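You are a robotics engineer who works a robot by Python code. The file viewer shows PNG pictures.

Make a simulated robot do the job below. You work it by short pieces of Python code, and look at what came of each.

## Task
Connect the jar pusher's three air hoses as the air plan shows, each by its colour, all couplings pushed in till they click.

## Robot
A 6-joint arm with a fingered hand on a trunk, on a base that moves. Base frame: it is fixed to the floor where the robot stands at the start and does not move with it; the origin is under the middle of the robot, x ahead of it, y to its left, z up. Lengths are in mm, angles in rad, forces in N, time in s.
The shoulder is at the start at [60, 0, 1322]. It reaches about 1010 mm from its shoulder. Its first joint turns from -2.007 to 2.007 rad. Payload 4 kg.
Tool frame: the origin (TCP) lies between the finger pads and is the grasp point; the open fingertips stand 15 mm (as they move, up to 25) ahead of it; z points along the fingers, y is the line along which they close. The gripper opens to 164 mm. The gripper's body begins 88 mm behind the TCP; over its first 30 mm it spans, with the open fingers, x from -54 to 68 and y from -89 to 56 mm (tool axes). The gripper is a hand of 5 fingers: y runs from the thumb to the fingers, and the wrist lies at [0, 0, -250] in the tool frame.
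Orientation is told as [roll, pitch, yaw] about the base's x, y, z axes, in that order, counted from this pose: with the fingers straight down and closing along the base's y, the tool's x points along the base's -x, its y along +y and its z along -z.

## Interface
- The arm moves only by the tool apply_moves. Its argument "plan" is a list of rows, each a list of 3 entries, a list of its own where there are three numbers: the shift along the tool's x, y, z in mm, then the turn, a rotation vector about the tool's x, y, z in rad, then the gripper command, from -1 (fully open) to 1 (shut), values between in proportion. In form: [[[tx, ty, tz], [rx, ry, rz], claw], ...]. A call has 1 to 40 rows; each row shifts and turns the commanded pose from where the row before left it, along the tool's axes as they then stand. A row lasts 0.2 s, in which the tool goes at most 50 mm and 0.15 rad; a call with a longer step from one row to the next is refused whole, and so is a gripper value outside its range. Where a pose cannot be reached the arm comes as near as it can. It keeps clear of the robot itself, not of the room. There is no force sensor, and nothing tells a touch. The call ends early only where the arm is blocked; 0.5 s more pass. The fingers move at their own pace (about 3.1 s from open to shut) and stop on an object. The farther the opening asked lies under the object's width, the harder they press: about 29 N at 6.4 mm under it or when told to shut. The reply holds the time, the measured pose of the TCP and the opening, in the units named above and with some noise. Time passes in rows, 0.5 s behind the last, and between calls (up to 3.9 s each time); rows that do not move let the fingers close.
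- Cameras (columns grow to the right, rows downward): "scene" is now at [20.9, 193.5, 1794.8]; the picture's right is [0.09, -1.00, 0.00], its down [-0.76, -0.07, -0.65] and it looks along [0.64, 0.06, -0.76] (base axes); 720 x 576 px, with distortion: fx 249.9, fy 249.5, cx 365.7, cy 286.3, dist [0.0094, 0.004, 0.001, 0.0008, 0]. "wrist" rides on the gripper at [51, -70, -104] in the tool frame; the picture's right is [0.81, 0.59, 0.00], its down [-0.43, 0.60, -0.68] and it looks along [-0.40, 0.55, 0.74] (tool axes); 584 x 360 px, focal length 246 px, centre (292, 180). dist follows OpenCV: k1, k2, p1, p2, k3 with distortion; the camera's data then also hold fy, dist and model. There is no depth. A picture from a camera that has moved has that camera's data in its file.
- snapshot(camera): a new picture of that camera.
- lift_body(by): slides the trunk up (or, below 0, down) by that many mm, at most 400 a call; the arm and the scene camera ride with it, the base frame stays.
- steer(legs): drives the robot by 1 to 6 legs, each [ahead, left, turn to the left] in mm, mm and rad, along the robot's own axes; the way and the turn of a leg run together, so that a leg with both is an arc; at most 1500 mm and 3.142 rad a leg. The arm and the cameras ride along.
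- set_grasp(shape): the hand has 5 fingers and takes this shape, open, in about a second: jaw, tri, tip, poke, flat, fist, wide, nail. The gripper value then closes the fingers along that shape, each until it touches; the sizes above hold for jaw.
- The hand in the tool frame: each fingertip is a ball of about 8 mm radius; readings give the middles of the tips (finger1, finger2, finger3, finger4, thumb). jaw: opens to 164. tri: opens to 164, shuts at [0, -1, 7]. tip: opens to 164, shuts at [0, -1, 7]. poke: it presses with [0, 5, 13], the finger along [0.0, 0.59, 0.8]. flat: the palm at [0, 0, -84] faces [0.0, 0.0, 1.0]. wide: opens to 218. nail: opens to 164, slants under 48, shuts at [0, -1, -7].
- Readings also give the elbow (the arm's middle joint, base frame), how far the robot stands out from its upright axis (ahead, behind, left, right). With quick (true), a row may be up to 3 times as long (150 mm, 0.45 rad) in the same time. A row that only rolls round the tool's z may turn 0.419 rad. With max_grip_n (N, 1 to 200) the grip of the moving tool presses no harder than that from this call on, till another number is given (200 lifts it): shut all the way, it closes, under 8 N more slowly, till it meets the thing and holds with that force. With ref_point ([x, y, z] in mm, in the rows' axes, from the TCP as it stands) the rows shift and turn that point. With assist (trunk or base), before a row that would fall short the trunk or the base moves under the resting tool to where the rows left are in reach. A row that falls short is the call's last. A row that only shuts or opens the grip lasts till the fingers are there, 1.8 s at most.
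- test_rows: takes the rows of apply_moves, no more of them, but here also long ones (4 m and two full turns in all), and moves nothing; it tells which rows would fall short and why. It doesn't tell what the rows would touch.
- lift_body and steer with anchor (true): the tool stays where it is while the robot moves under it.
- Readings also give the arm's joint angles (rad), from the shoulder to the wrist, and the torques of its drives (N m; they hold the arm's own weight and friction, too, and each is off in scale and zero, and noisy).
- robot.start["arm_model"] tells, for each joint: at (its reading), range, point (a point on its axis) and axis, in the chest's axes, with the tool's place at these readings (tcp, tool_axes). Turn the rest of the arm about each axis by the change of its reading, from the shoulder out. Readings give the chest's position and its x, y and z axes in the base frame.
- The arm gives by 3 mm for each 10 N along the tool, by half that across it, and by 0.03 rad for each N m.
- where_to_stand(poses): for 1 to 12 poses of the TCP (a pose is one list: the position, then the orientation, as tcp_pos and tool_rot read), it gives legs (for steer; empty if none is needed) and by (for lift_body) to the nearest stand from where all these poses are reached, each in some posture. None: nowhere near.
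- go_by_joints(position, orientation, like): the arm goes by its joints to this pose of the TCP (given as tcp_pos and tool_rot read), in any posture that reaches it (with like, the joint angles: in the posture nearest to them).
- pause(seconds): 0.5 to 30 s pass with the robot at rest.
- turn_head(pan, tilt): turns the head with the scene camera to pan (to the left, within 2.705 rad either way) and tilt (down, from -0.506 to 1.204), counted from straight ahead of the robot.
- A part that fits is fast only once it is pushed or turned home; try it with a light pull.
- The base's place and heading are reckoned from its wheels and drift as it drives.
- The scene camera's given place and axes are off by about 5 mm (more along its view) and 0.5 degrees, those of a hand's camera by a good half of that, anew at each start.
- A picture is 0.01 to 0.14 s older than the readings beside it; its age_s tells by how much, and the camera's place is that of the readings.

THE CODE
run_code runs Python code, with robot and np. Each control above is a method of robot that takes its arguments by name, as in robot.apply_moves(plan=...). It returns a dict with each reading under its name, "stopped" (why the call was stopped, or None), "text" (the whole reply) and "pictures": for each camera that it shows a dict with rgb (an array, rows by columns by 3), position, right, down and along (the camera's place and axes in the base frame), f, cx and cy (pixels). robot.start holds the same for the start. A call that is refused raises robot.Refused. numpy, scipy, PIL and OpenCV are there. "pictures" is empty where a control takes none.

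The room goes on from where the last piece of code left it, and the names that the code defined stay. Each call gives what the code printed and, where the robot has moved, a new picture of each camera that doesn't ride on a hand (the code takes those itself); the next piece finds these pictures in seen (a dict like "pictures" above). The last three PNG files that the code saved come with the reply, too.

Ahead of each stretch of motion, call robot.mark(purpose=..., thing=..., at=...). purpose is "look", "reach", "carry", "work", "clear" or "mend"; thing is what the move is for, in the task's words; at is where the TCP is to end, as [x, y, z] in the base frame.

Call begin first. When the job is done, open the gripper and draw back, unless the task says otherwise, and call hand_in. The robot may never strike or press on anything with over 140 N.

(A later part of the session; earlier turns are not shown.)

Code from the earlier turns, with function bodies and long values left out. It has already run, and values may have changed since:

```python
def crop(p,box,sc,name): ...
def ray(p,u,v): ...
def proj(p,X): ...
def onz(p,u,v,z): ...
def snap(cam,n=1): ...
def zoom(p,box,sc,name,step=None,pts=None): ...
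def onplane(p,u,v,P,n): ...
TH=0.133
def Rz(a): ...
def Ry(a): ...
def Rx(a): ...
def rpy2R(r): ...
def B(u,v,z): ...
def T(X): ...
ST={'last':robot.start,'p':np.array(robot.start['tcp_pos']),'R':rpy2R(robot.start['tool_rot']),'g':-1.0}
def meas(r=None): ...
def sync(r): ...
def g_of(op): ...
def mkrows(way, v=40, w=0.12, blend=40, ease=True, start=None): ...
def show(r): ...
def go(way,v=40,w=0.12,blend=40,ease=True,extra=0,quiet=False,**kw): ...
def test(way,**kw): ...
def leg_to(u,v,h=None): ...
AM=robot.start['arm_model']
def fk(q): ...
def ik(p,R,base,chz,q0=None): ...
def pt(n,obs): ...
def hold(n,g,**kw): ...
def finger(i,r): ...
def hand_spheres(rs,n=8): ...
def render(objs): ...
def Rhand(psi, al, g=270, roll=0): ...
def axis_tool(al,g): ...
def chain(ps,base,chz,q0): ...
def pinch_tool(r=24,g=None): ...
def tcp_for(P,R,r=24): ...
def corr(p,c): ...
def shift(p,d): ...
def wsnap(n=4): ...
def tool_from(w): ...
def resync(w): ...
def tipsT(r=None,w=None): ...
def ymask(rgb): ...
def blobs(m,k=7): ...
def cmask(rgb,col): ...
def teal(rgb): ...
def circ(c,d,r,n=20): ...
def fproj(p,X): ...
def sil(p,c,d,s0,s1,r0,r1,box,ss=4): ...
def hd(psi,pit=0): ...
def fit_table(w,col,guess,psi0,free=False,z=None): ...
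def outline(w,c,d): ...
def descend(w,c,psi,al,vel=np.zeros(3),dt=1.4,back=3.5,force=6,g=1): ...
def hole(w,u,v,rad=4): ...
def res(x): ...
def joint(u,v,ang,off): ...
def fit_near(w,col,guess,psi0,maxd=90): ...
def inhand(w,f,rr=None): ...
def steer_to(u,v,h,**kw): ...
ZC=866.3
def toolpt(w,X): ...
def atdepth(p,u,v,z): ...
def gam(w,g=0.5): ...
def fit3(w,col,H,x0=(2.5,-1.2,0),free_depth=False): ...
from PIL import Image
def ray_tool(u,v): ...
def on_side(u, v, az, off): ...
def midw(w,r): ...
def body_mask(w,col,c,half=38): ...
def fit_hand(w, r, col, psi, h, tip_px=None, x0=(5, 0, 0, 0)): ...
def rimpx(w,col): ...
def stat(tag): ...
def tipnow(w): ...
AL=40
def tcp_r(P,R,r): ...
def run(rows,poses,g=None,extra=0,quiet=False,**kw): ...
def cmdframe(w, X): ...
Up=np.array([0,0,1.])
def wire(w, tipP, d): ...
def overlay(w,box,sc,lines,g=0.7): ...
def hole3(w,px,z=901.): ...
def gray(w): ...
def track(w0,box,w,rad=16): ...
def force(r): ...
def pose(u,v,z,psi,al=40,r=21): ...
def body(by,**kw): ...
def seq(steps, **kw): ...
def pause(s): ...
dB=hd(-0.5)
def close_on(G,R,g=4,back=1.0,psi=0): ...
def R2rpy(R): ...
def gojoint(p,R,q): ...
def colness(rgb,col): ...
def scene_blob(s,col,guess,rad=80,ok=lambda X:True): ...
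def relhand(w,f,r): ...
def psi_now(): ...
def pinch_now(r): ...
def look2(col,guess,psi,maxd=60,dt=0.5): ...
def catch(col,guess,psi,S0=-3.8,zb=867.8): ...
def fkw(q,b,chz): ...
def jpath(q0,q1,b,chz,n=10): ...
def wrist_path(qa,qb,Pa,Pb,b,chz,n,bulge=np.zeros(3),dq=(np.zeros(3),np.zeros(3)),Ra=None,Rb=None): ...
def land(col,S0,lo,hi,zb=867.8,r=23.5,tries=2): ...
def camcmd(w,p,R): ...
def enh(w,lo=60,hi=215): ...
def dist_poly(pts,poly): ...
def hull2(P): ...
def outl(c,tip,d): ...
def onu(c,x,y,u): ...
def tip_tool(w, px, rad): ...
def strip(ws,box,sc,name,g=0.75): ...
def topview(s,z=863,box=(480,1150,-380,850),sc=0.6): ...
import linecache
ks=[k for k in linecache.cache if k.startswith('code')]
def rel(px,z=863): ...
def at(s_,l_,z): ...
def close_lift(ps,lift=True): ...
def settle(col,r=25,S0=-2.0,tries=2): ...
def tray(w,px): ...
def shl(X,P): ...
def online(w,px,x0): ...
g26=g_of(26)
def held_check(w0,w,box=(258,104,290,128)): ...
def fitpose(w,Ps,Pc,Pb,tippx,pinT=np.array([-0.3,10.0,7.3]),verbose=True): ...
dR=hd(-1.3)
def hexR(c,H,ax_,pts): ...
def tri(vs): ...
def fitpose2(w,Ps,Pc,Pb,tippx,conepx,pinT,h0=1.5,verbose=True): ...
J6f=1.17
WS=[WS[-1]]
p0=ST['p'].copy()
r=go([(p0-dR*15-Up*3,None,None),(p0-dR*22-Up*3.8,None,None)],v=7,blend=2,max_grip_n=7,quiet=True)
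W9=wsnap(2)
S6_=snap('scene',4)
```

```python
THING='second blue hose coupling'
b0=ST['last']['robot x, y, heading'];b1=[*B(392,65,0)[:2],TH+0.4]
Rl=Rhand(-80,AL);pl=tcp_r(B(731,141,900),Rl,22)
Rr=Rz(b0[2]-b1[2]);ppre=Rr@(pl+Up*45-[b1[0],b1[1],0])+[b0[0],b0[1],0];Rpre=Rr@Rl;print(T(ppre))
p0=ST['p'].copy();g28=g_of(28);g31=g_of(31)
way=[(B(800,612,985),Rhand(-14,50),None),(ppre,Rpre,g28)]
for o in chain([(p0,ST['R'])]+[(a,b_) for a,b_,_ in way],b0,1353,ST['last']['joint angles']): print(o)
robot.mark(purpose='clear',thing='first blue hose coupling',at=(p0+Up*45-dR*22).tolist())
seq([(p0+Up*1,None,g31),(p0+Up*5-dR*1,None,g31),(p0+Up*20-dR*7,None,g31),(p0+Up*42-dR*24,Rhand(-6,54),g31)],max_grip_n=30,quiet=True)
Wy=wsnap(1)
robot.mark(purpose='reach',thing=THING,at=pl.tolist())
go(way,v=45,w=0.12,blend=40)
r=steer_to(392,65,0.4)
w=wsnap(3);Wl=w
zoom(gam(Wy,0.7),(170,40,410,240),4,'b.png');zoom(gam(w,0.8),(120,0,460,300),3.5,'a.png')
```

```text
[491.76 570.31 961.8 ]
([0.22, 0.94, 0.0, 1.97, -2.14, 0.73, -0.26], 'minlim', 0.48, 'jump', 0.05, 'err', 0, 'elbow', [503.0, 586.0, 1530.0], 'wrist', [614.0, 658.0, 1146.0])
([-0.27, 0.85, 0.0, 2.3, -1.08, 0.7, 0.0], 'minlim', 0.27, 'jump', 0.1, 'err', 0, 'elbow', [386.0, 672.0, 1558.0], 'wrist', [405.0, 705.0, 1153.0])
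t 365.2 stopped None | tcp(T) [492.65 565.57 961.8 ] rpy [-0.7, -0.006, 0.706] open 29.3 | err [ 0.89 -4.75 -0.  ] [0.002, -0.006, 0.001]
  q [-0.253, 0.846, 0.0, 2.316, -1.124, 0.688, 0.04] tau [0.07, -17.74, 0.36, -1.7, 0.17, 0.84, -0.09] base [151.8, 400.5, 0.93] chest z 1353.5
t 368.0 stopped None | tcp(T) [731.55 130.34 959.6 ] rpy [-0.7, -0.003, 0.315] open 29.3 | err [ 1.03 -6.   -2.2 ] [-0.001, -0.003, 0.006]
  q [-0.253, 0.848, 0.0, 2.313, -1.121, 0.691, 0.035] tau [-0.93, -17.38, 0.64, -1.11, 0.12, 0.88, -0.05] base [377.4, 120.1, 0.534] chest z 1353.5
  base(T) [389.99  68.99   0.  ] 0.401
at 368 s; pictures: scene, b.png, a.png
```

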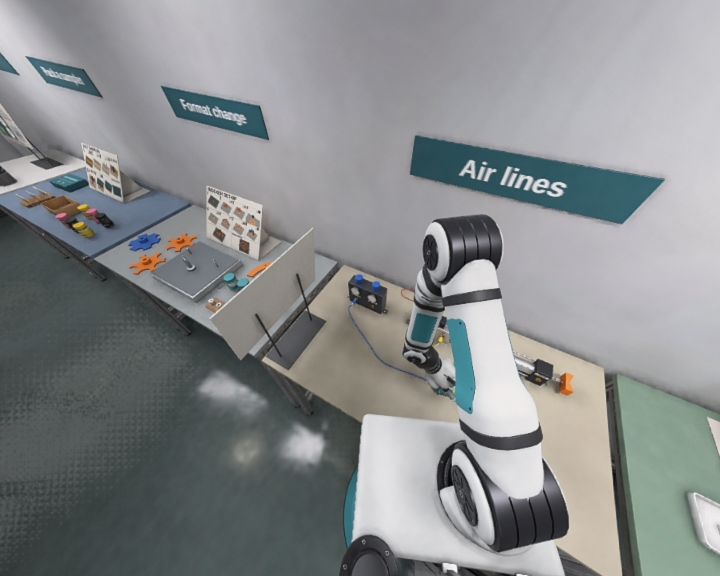

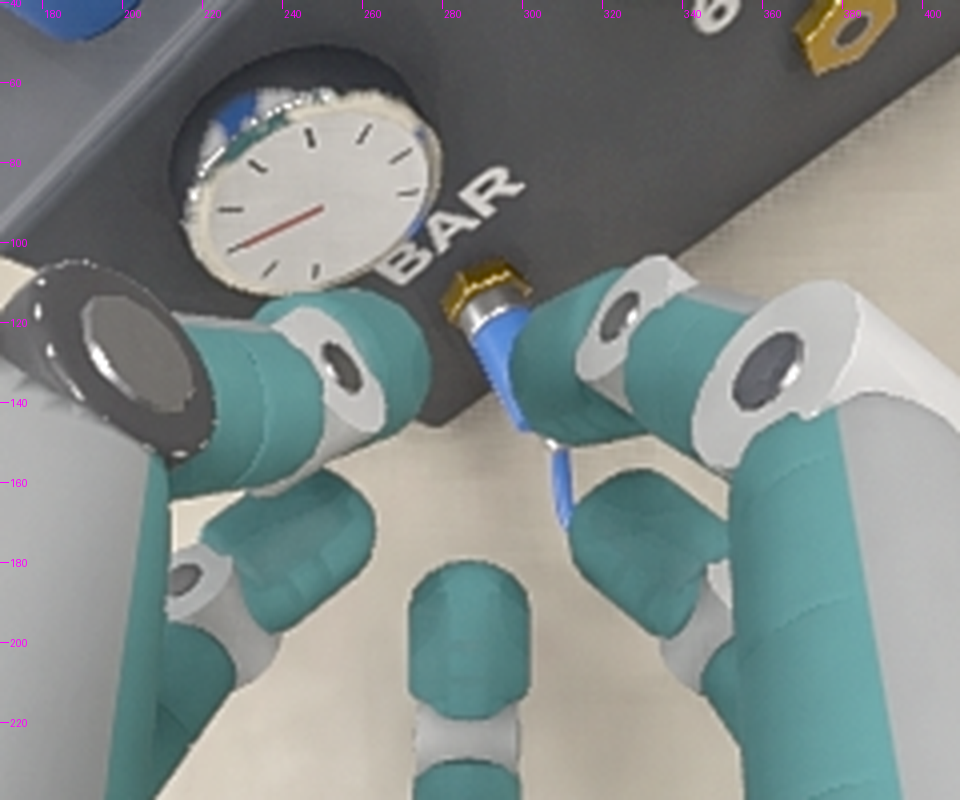

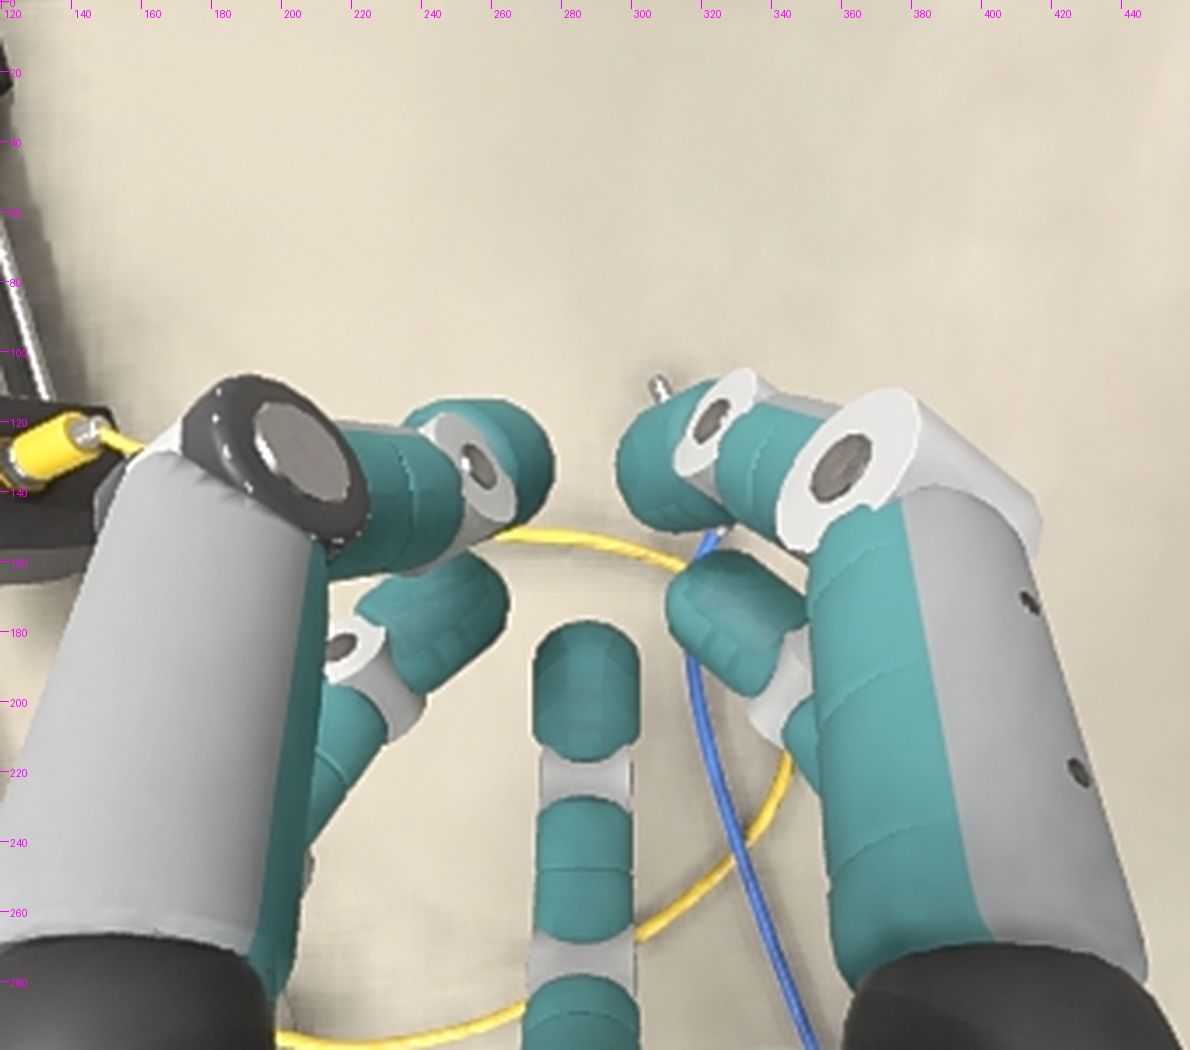

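```python
ST['p']=ST['p']+B(1.0,-5.5,0)
cf=camcmd(Wl,ST['p'],ST['R'])
tipc=onz(cf,307.7,109.3,ZC);ce=onz(cf,325.8,150.3,ZC);v_=T(tipc-ce);ps=float(np.degrees(np.arctan2(v_[1],v_[0])));print('tip',T(tipc).round(1),ps,np.linalg.norm(v_))
rim=tipc-hd(ps)*33.95;Wh2=cf
print('yellow',[rel(p,862) for p in [(275,152.5),(290,154.5),(305,158),(314,161),(345,215)]])
print('blue',[rel(p,866) for p in [(323,153),(319.5,159),(317.5,190),(321,213)]])
zoom(gam(Wl,0.8),(290,100,345,175),12,'a.png',step=2)
```

```text
tip [735.6  81.3 866.3] -82.95667403704691 40.53927444349668
yellow [(np.float64(13.6), np.float64(48.7)), (np.float64(5.1), np.float64(34.9)), (np.float64(-4.3), np.float64(22.3)), (np.float64(-10.5), np.float64(15.4)), (np.float64(-67.6), np.float64(9.0))]
blue [(np.float64(-7.7), np.float64(3.4)), (np.float64(-11.3), np.float64(8.6)), (np.float64(-36.6), np.float64(22.3)), (np.float64(-57.8), np.float64(28.2))]
at 368 s; pictures: a.png
```

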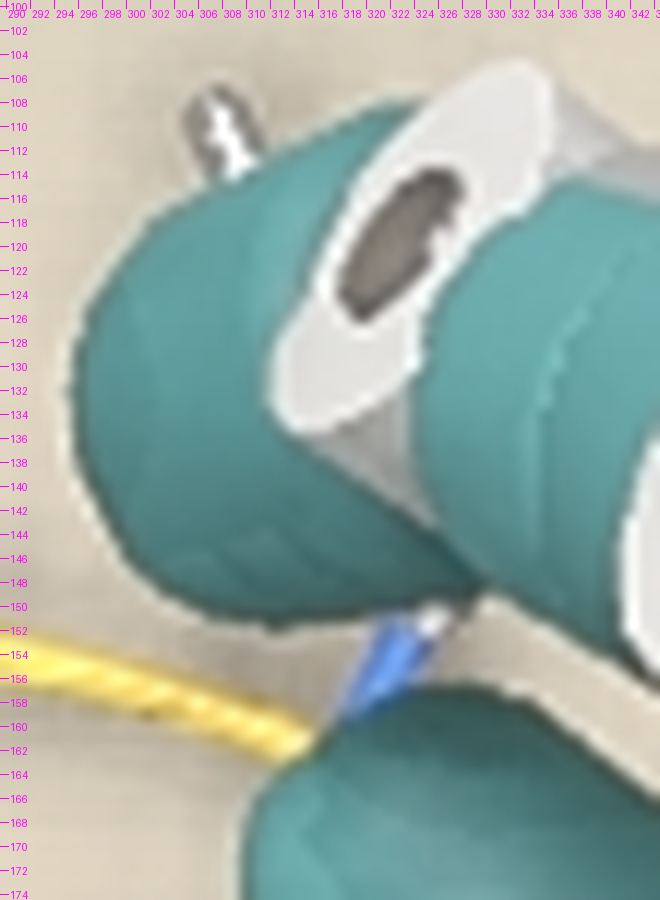

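```python
R=Rhand(ps,AL);g34=g_of(34);CL=[]
robot.mark(purpose='reach',thing=THING,at=tcp_r(at(-6,0.5,866.2),R,21).tolist())
go([(tcp_r(at(-3,0,905),R,25),R,g34),(tcp_r(at(3,0,881),R,25),R,g34)],v=22,blend=10,max_grip_n=7)
w=wsnap(2);Wh2=w;f=fit_table(w,'b',at(10.6,0,ZC),ps);print(T(f[0]),f[1:3],relhand(w,f,25))
Image.fromarray(overlay(w,(250,100,360,230),7,wire(w,f[0]+hd(f[1])*25.8,hd(f[1])))).save('a.png')
```

```text
t 369.6 stopped None | tcp(T) [733.82 100.58 899.4 ] rpy [-0.705, -0.01, 0.264] open 33.4 | err [ 0.68 -0.53  0.04] [-0.004, -0.011, 0.008]
  q [-0.164, 1.047, 0.0, 2.222, -1.29, 0.658, 0.204] tau [0.0, -17.93, 0.41, -0.69, 0.06, 0.85, -0.07] base [377.5, 120.1, 0.534] chest z 1353.5
[733.32 103.61 866.3 ] (np.float64(-80.75870405049804), np.float64(21.5)) (3.631362179272348, -0.6668448574605932, 879.9979350916984)
at 370 s; pictures: scene, a.png
```

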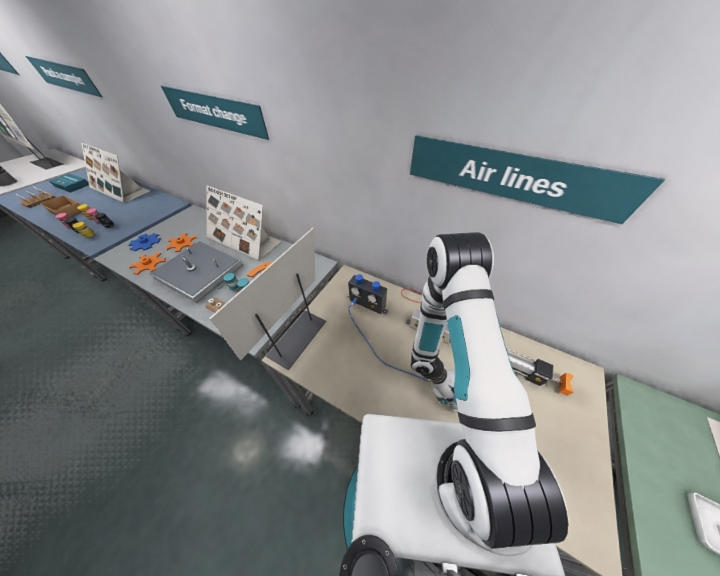

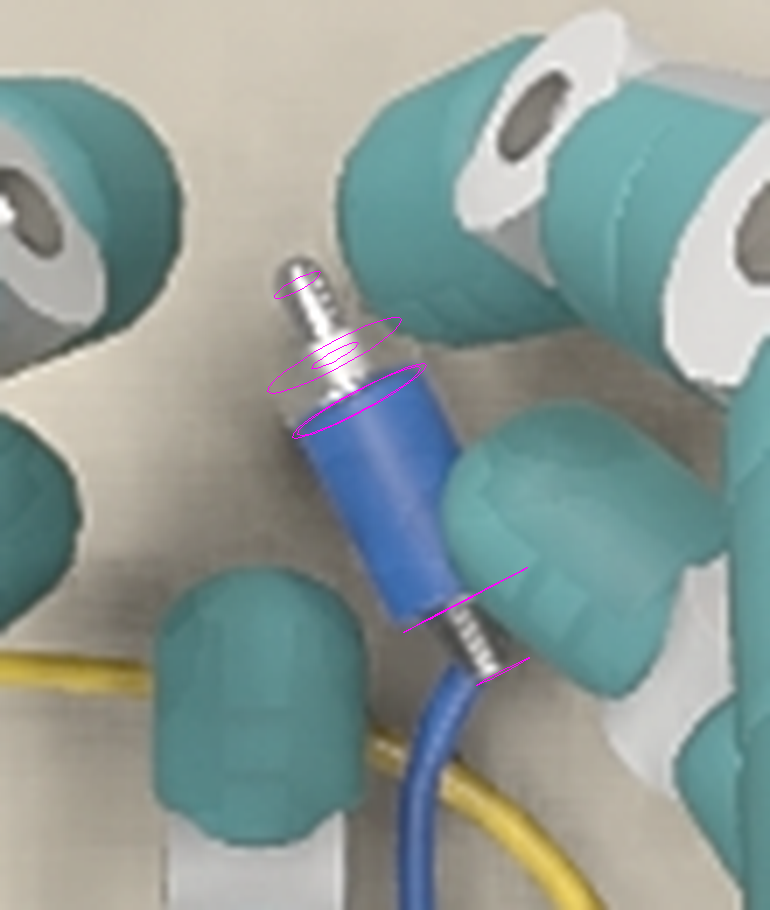

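```python
ps=-81.5;R=Rhand(ps,AL);rim=cmdframe(Wh2,f[0])-hd(ps)*10.2
g30=g_of(30);g16=g_of(16)
seq([(tcp_r(at(3,0,874),R,25),R,g34),(tcp_r(at(2,0,868.5),R,25),R,g34),(tcp_r(at(-2.5,0.3,868),R,25),R,g34),(tcp_r(at(-6.5,0.5,867.5),R,23),R,g26),(tcp_r(at(-6.2,0.5,866.4),R,21),R,g26),(None,None,g26)],max_grip_n=7)
def check_close(col,smin=-8.6,smax=-3.5):
    w=wsnap(1);CL.append(w);f=fit_table(w,col,at(10,0,ZC),ps);s,l,z=relhand(w,f,21);dy=f[1]-psi_now();print('s %.1f l %.1f z %.1f yaw %.1f cost %.0f'%(s,l,z,dy,f[2]),np.round(ST['last']['fingertips'],1).tolist())
    if smin<s<smax and abs(l)<2.5 and f[2]<110:
        p0=ST['p'].copy()
        seq([(p0-Up*0.8,None,g16),(p0-Up*1.6,None,g16),(p0-Up*2.0,None,g16),(None,None,g16)],max_grip_n=7)
        CL.append(wsnap(1));print(np.round(ST['last']['fingertips'],1).tolist());return True
    return False
ok=check_close('b')
strip(CL,(245,95,330,215),7,'a.png')
```

```text
t 371.3 stopped None | tcp(T) [731.55 112.28 882.1 ] rpy [-0.701, -0.006, 0.286] open 26.5 | err [-0.11 -0.5  -0.58] [-0.001, -0.007, 0.005]
  q [-0.199, 1.098, 0.0, 2.18, -1.286, 0.649, 0.215] tau [-0.86, -19.27, 0.25, 0.09, 0.23, 0.86, -0.12] base [377.5, 120.1, 0.534] chest z 1353.5
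s -1.0 l 1.2 z 866.0 yaw -18.3 cost 79 [[11.6, -3.9, 1.9], [13.2, 11.5, 3.8], [-12.2, 9.2, 4.0], [-12.6, -4.6, 2.3], [0.4, -14.7, 3.3]]
at 371 s; pictures: scene, a.png
```

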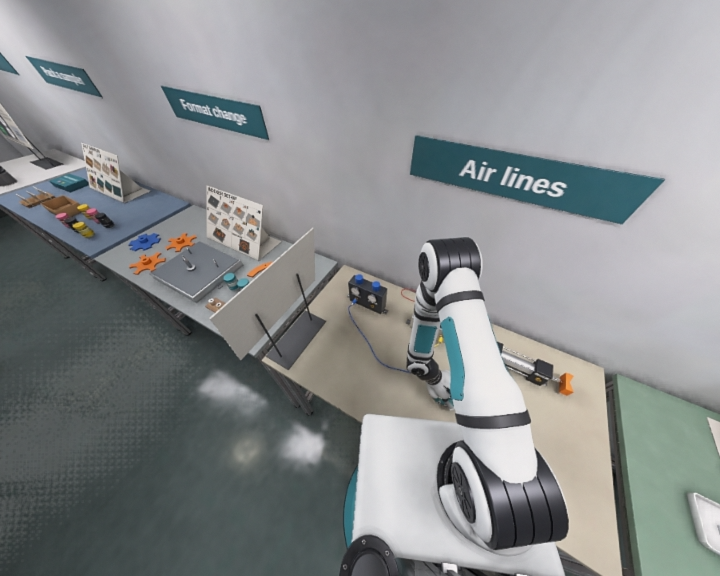

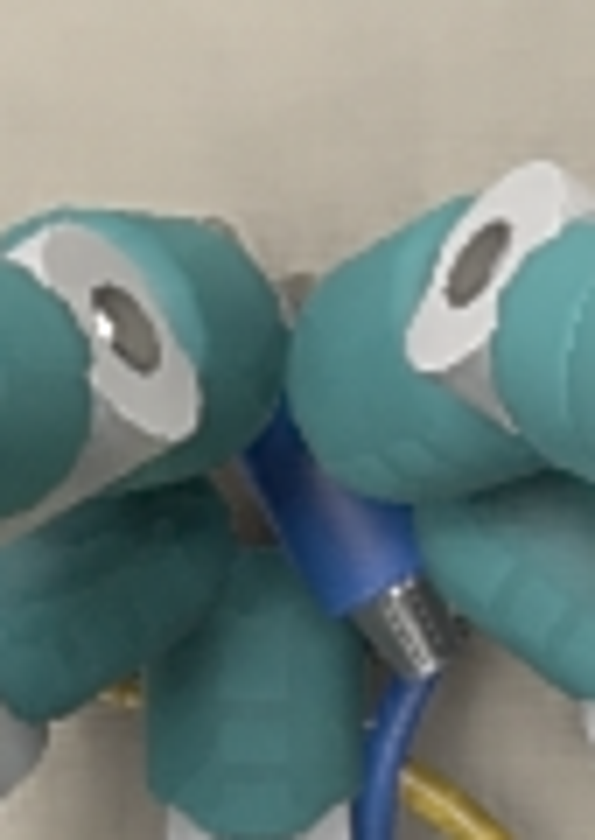

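```python
r=pause(1.0);w=wsnap(1);CL.append(w);print(np.round(r['fingertips'],1).tolist())
f=fit_table(w,'b',at(10,0,ZC),ps);print(relhand(w,f,21),f[1]-psi_now(),f[2])
strip(CL,(245,95,330,215),7,'a.png')
```

```text
t 372.6 stopped None | tcp(T) [733.61 112.61 883.9 ] rpy [-0.703, -0.006, 0.283] open 25.4 | err [ 1.95 -0.17  1.22] [-0.003, -0.007, 0.002]
  q [-0.199, 1.093, 0.0, 2.183, -1.278, 0.653, 0.209] tau [-1.37, -17.26, 0.27, -1.55, -0.11, -1.14, -0.13] base [377.5, 120.1, 0.534] chest z 1353.5
[[20.2, -5.9, 5.3], [13.1, 16.7, 5.9], [-13.7, 15.7, 6.4], [-20.4, -5.6, 7.4], [0.3, -20.8, 6.9]]
(0.8361626044763435, 0.9498090775169616, 868.2784742120781) 0.34399194650004006 13.3
at 373 s; pictures: scene, a.png
```

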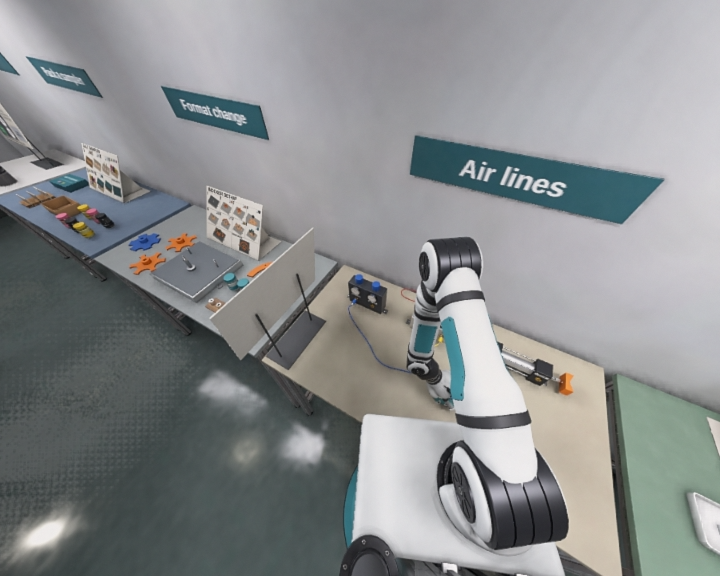

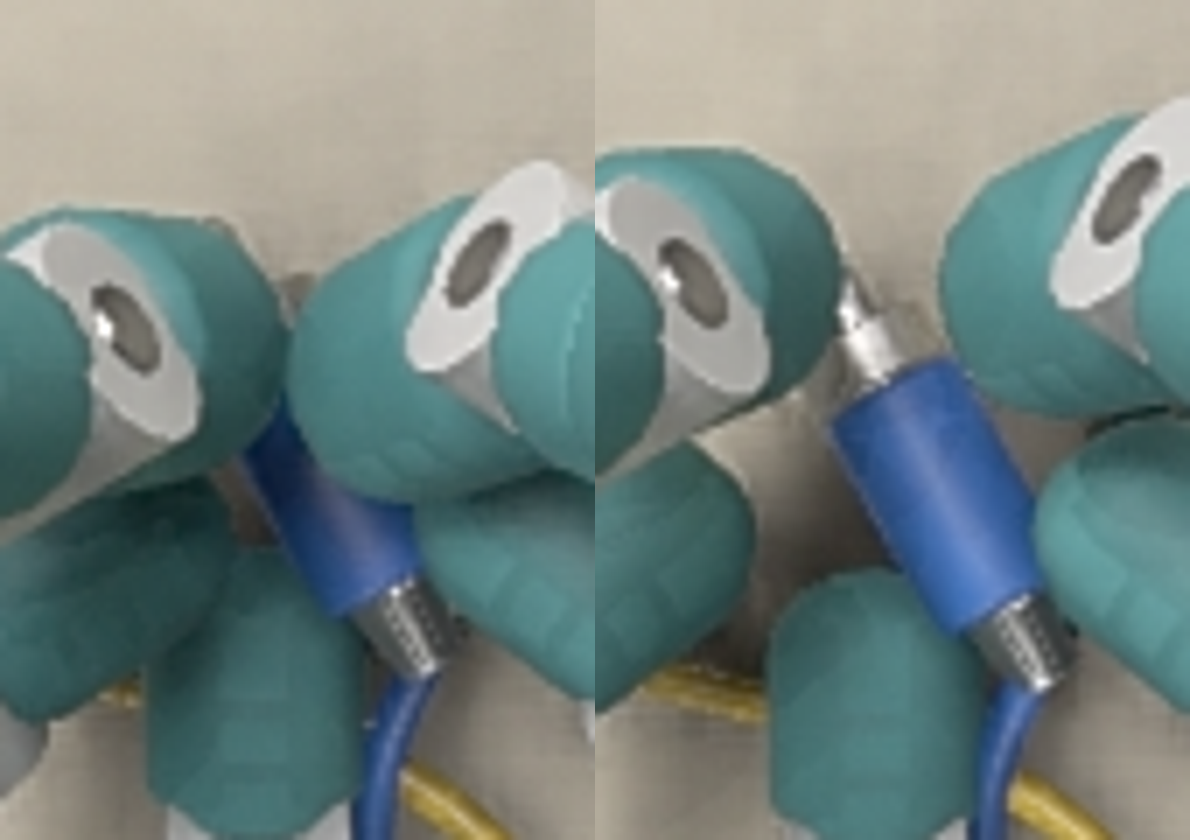

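```python
rim=cmdframe(w,f[0])-hd(ps)*10.2;CL=[];g38=g_of(38)
P0=pinch_now(21);print(T(P0),T(rim))
rim=P0-hd(ps)*0.5+hd(ps+90)*0.7
robot.mark(purpose='mend',thing=THING,at=tcp_r(at(-6.3,0.3,867.6),R,21).tolist())
seq([(tcp_r(at(0.5,0,869.5),R,25),R,g38),(tcp_r(at(0,0,869.5),R,27),R,g38),(tcp_r(at(-4,0,869),R,27),R,g38),(tcp_r(at(-8,0.3,869),R,27),R,g38),(tcp_r(at(-8.5,0.5,868.7),R,25),R,g26),(tcp_r(at(-8.5,0.5,868.5),R,23),R,g26),(tcp_r(at(-8,0.5,868.3),R,21.5),R,g26),(tcp_r(at(-6.3,0.3,867.8),R,21),R,g26)],max_grip_n=7)
ok=check_close('b')
strip(CL,(245,95,330,215),7,'a.png')
```

```text
[730.4 121.2 866.4] [731.47 121.69 866.3 ]
t 374.8 stopped None | tcp(T) [732.75 120.5  883.9 ] rpy [-0.697, -0.008, 0.284] open 25.6 | err [ 1.1   0.84 -0.18] [0.003, -0.007, 0.003]
  q [-0.218, 1.089, 0.0, 2.175, -1.251, 0.649, 0.195] tau [0.12, -16.88, 0.54, 1.0, 0.3, 0.4, -0.15] base [377.5, 120.2, 0.534] chest z 1353.5
s 1.1 l 1.5 z 869.6 yaw 0.5 cost 13 [[20.0, -5.6, 6.8], [12.8, 16.2, 6.7], [-13.8, 14.5, 7.7], [-20.4, -5.6, 7.4], [0.3, -20.8, 6.9]]
at 375 s; pictures: scene, a.png
```

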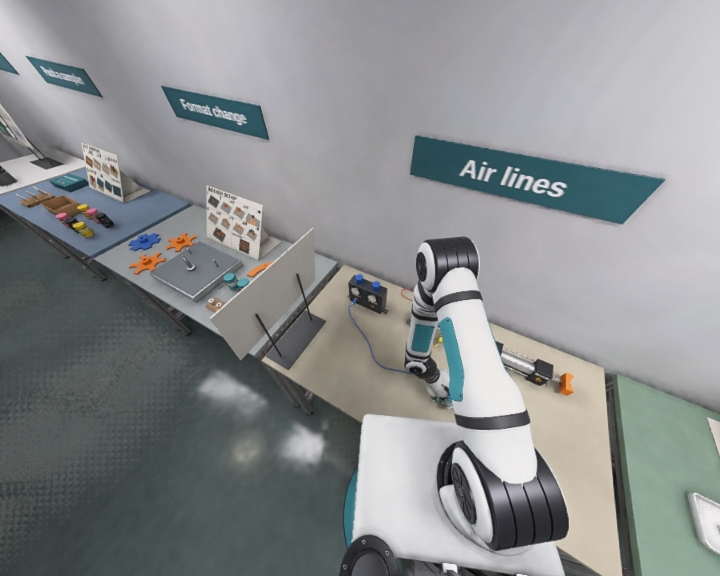

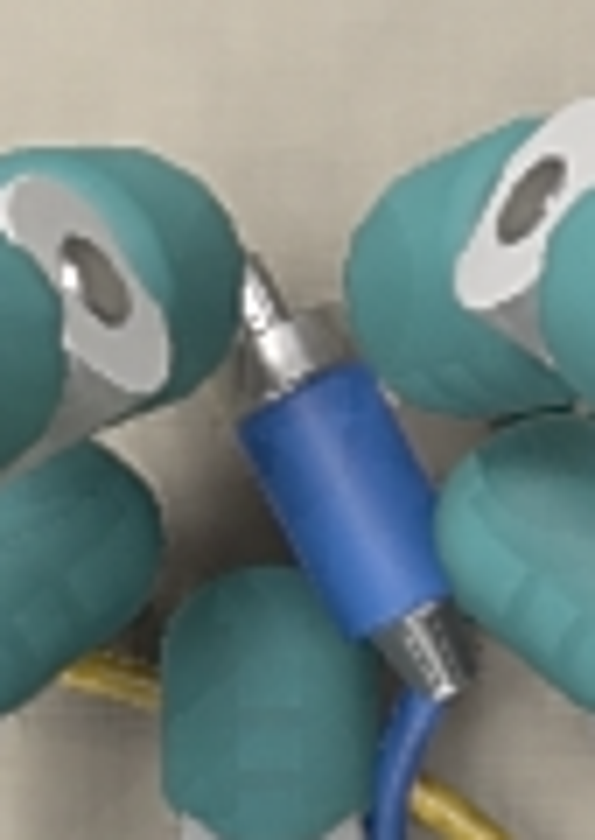

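```python
P0=pinch_now(21);CL=[]
Pd=P0+B(-36,4,0);Pd[2]=869.5
robot.mark(purpose='mend',thing=THING,at=tcp_r(Pd,R,21).tolist())
go([(tcp_r(P0+Up*2+B(-4,-1,0),R,21),R,None),(tcp_r(Pd+Up*1,R,21),R,None),(tcp_r(Pd-Up*1,R,21),R,None)],v=10,blend=1,ease=False,max_grip_n=7,quiet=True)
seq([(tcp_r(Pd,R,24),R,g38),(tcp_r(Pd+Up*4,R,27),R,g38),(tcp_r(Pd+Up*13-hd(ps)*3,R,27),R,g38),(tcp_r(Pd+Up*15-hd(ps)*7,R,25),R,g28)],max_grip_n=30)
w=wsnap(2);Wh2=w;g_=Pd+hd(ps)*10;g_[2]=ZC;f=fit_table(w,'b',g_,ps);print(T(f[0]),f[1:3],relhand(w,f,22))
Image.fromarray(overlay(w,(250,100,360,230),7,wire(w,f[0]+hd(f[1])*25.8,hd(f[1])))).save('a.png')
```

```text
t 377.6 stopped None | tcp(T) [697.12 127.18 901.4 ] rpy [-0.698, -0.005, 0.287] open 30.2 | err [ 2.14 -0.94 -1.46] [0.002, -0.005, 0.006]
  q [-0.311, 1.038, 0.0, 2.267, -1.203, 0.625, 0.25] tau [0.0, -17.21, 0.44, 0.16, 0.18, 0.89, -0.08] base [377.4, 120.1, 0.534] chest z 1353.5
[696.61 127.79 866.3 ] (np.float64(-89.12223214854853), np.float64(13.9)) (1.1573074473191935, 1.1356818174478531, 886.0906116004834)
at 378 s; pictures: scene, a.png
```

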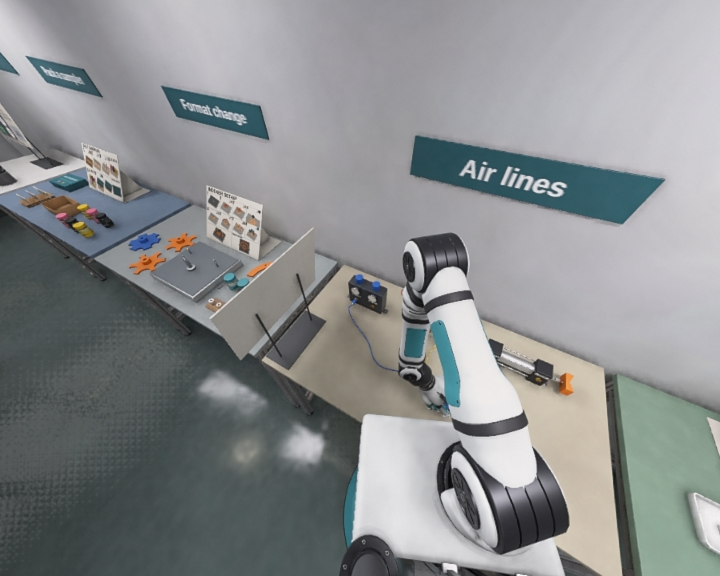

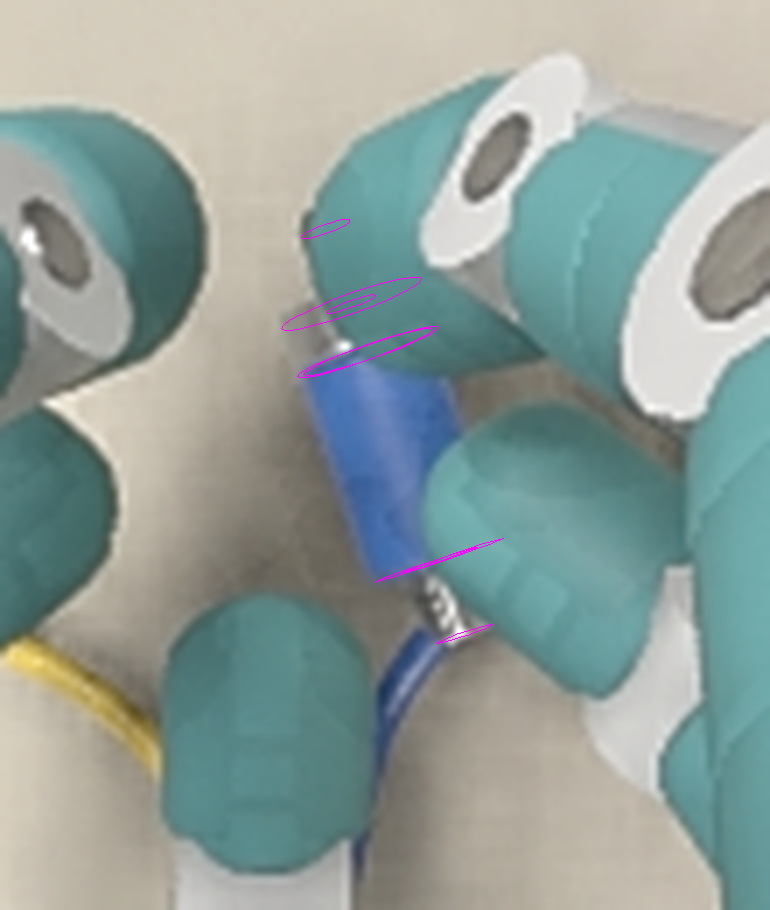

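```python
ps=-88.;R=Rhand(ps,AL);rim=cmdframe(Wh2,f[0])-hd(ps)*10.2;CL=[]
robot.mark(purpose='reach',thing=THING,at=tcp_r(at(-6,0.5,867.4),R,21).tolist())
seq([(tcp_r(at(-4,0.5,884),R,21.5),R,g26),(tcp_r(at(-6,1,879),R,21),R,g26),(tcp_r(at(-6,1,874),R,21),R,g26),(tcp_r(at(-6,0.8,870),R,21),R,g26),(tcp_r(at(-6,0.5,867.4),R,21),R,g26)],max_grip_n=7)
ok=check_close('b')
strip(CL,(245,95,330,215),7,'a.png')
```

```text
t 378.9 stopped None | tcp(T) [697.27 137.35 884.8 ] rpy [-0.702, -0.008, 0.175] open 26.5 | err [2.09 1.98 1.12] [-0.002, -0.009, 0.007]
  q [-0.298, 1.093, 0.0, 2.183, -1.061, 0.625, 0.194] tau [0.44, -17.02, 0.3, 1.02, 0.22, 0.63, -0.11] base [377.5, 120.1, 0.534] chest z 1354.2
s -5.9 l 0.3 z 867.9 yaw -1.9 cost 21 [[20.2, -6.5, 6.0], [12.1, 15.5, 6.1], [-12.9, 15.9, 5.8], [-19.8, -6.3, 6.6], [0.2, -21.2, 6.7]]
t 380.7 stopped None | tcp(T) [695.18 133.79 881.5 ] rpy [-0.704, -0.005, 0.174] open 16.6 | err [ 0.   -1.58 -0.18] [-0.005, -0.006, 0.006]
  q [-0.297, 1.103, 0.0, 2.178, -1.063, 0.627, 0.195] tau [-0.34, -18.14, 0.19, -1.13, 0.03, -0.04, -0.15] base [377.5, 120.0, 0.534] chest z 1353.3
[[15.0, -4.3, 6.0], [11.4, 12.0, 5.9], [-10.0, 11.4, 6.6], [-14.2, -5.0, 6.7], [-0.3, -14.8, 5.6]]
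at 381 s; pictures: scene, a.png
```

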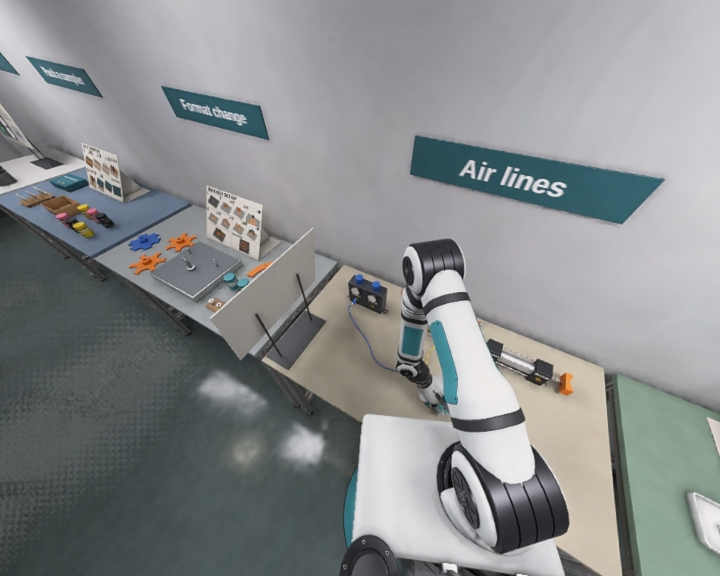

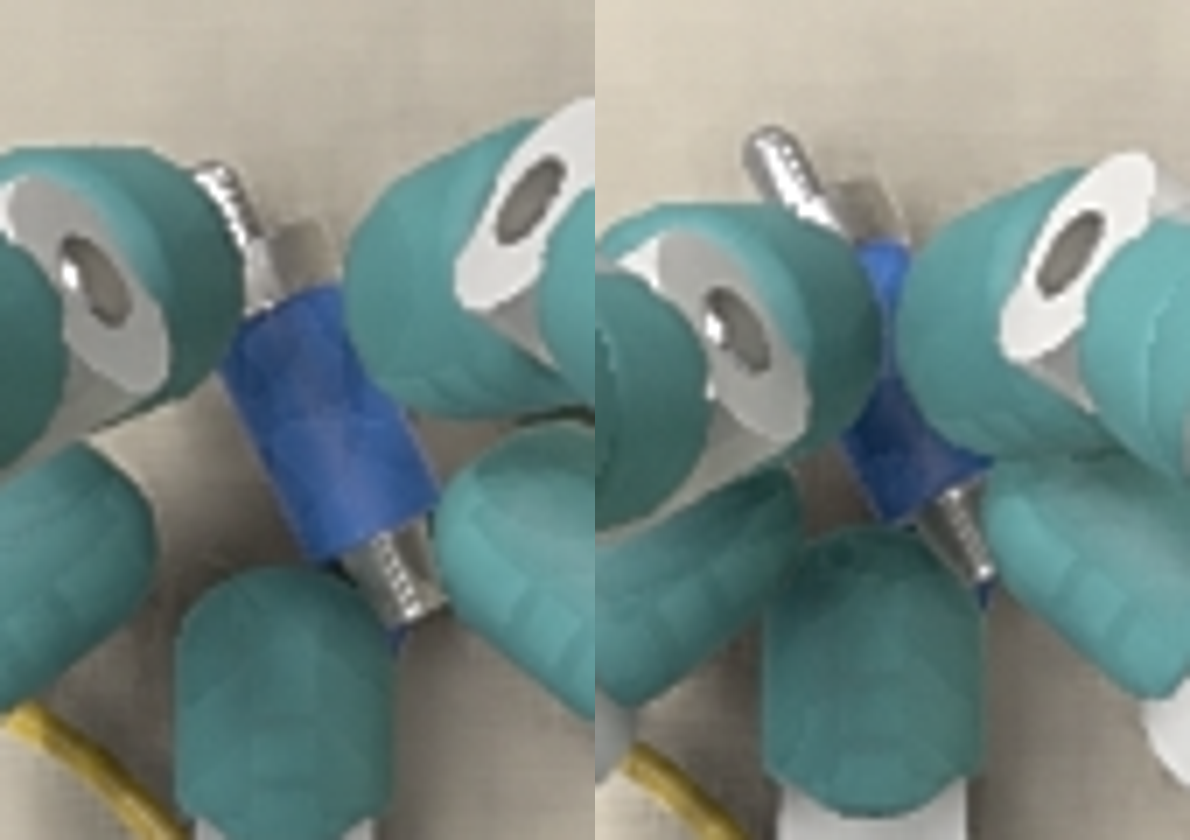

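```python
PINn=np.array([0,13.0,6.8]);HP=B(932.5,338,903)
def pp(P,R): return np.array(P)-R@PINn
def tail_ok(w0,w,col):
    sl=np.s_[152:172,280:298];a=cmask(w0['rgb'],col)[sl].sum();b_=cmask(w['rgb'],col)[sl].sum()
    t=track(w0,(284,158,303,180),w,6);print('tail',a,b_,t[0].round(1),round(t[1],2));return b_>0.55*a and np.abs(t[0]).max()<5 and t[1]>0.55
Wg0=CL[-1];P0=ST['p']+ST['R']@PINn;Rn=Rhand(-5,55);Pn=HP-dB*58+Up*3
robot.mark(purpose='carry',thing='second blue hose coupling to valve port P',at=pp(Pn,Rn).tolist())
R1=Rhand(-86,41)
go([(pp(P0+Up*4,R),R,None),(pp(P0+Up*17+B(0,5,0),R1),R1,None)],v=6,w=0.06,blend=3,ease=False,max_grip_n=7,quiet=True)
w=wsnap(1);CL=[Wg0,w]
if tail_ok(Wg0,w,'b'):
    Ra,Rb2=Rhand(-72,46),Rhand(-30,53)
    go([(pp(B(705,190,915),Ra),Ra,None),(pp(B(775,305,918),Rb2),Rb2,None),(pp(Pn-dB*15+Up*2,Rn),Rn,None),(pp(Pn,Rn),Rn,None)],v=24,w=0.085,blend=30,max_grip_n=7)
    CL.append(wsnap(3));print(np.round(ST['last']['fingertips'],1).tolist())
strip(CL,(245,85,330,205),5,'a.png');zoom(gam(CL[-1],0.8),(0,0,584,360),2,'b.png')
```

```text
tail 147 149 [3.4 2.2] 0.62
t 386.7 stopped None | tcp(T) [874.67 338.2  918.4 ] rpy [-0.967, -0.001, 1.624] open 15.8 | err [-1.71 -0.14 -2.15] [0.001, -0.007, 0.007]
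  q [-0.463, 1.133, 0.0, 2.086, -2.236, 1.014, 0.077] tau [-0.7, -20.42, 0.36, -1.57, 0.05, 1.21, -0.07] base [377.5, 120.1, 0.534] chest z 1353.7
[[15.0, -4.3, 6.0], [9.0, 13.4, 7.9], [-9.3, 12.5, 6.5], [-14.2, -5.0, 6.7], [-0.2, -16.2, 6.8]]
at 387 s; pictures: scene, a.png, b.png
```

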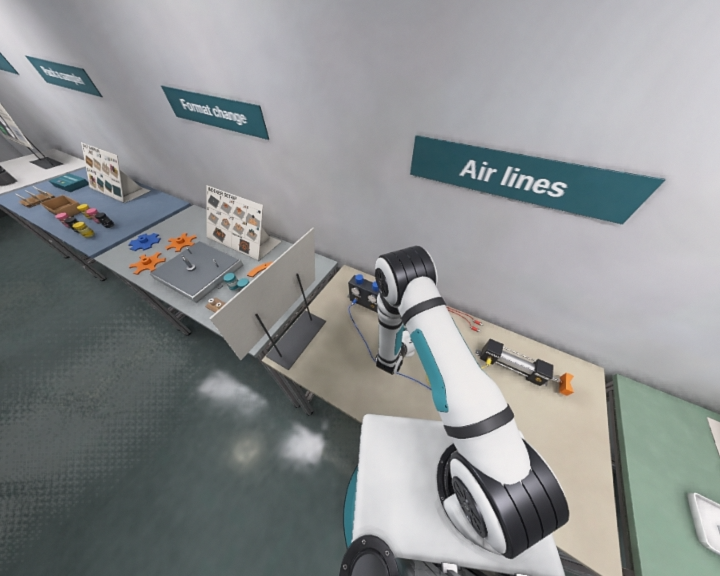

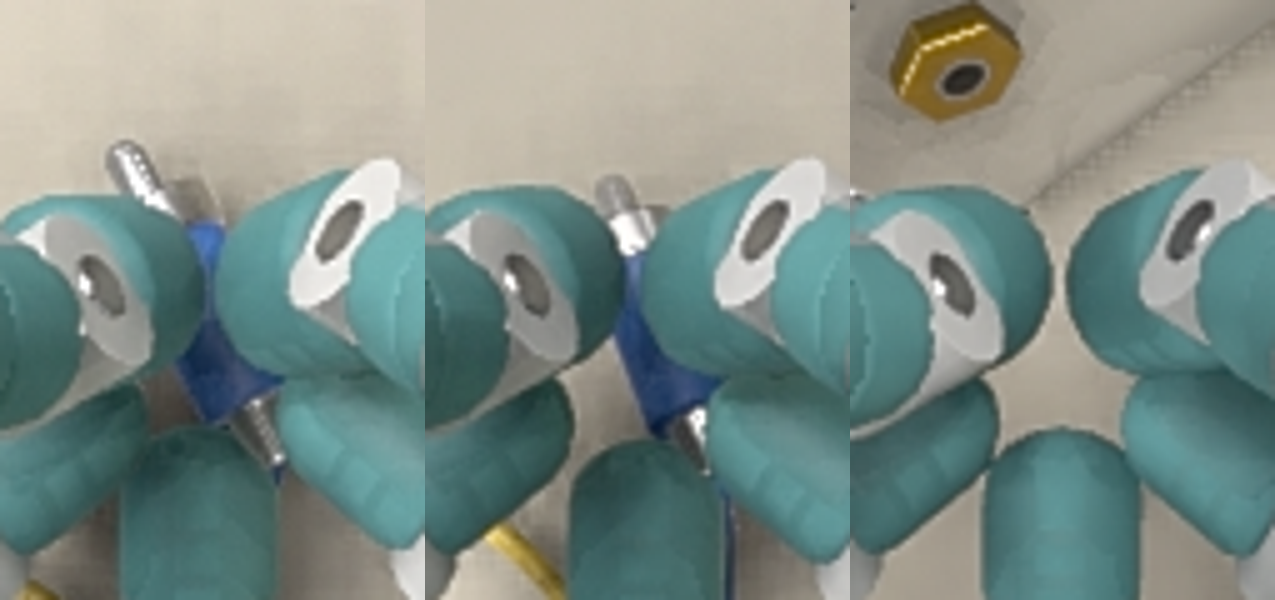

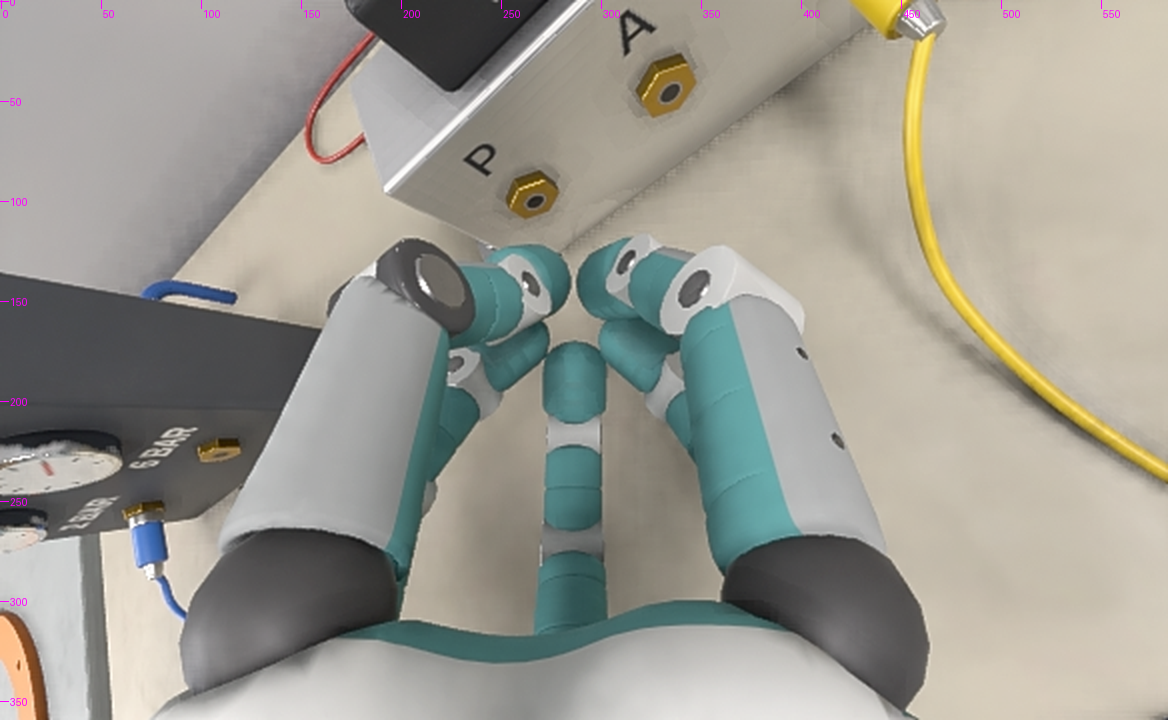

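```python
WP=CL[-1];cP=camcmd(WP,ST['p'],ST['R']);hP=hole(WP,267.7,100.7,4);hA=hole(WP,335.5,46,4)
print('P',[T(onz(cP,*hP,z)).round(1).tolist() for z in (901,903)],'A',[T(onz(cP,*hA,z)).round(1).tolist() for z in (901,903)])
S7_=snap('scene',3);print([T(onz(S7_,*px,863)).round().tolist() for px in [(400,373),(416,380),(432,388)]])
R=Rhand(-78,AL);P=B(705,215,925)
robot.mark(purpose='mend',thing=THING,at=tcp_r(P,R,22).tolist())
Ra=Rhand(-30,50)
go([(tcp_r(B(790,310,935),Ra,20),Ra,None),(tcp_r(P,R,22),R,g28)],v=40,w=0.12,blend=40,max_grip_n=30)
w=wsnap(3);Wl=w;zoom(gam(w,0.8),(120,0,460,300),3.5,'a.png')
```

```text
P [[936.0, 337.3, 901.0], [934.4, 336.6, 903.0]] A [[935.0, 282.8, 901.0], [933.4, 282.9, 903.0]]
[[727.0, 314.0, 863.0], [732.0, 250.0, 863.0], [733.0, 186.0, 863.0]]
t 389.6 stopped None | tcp(T) [707.23 207.25 940.8 ] rpy [-0.704, -0.012, 0.354] open 25.9 | err [ 0.33  1.18 -1.  ] [-0.001, -0.013, 0.012]
  q [-0.476, 0.922, 0.0, 2.203, -0.904, 0.712, -0.003] tau [-0.03, -18.58, 0.26, -1.8, 0.12, 0.93, -0.13] base [377.5, 120.1, 0.534] chest z 1353.7
at 390 s; pictures: scene, a.png
```

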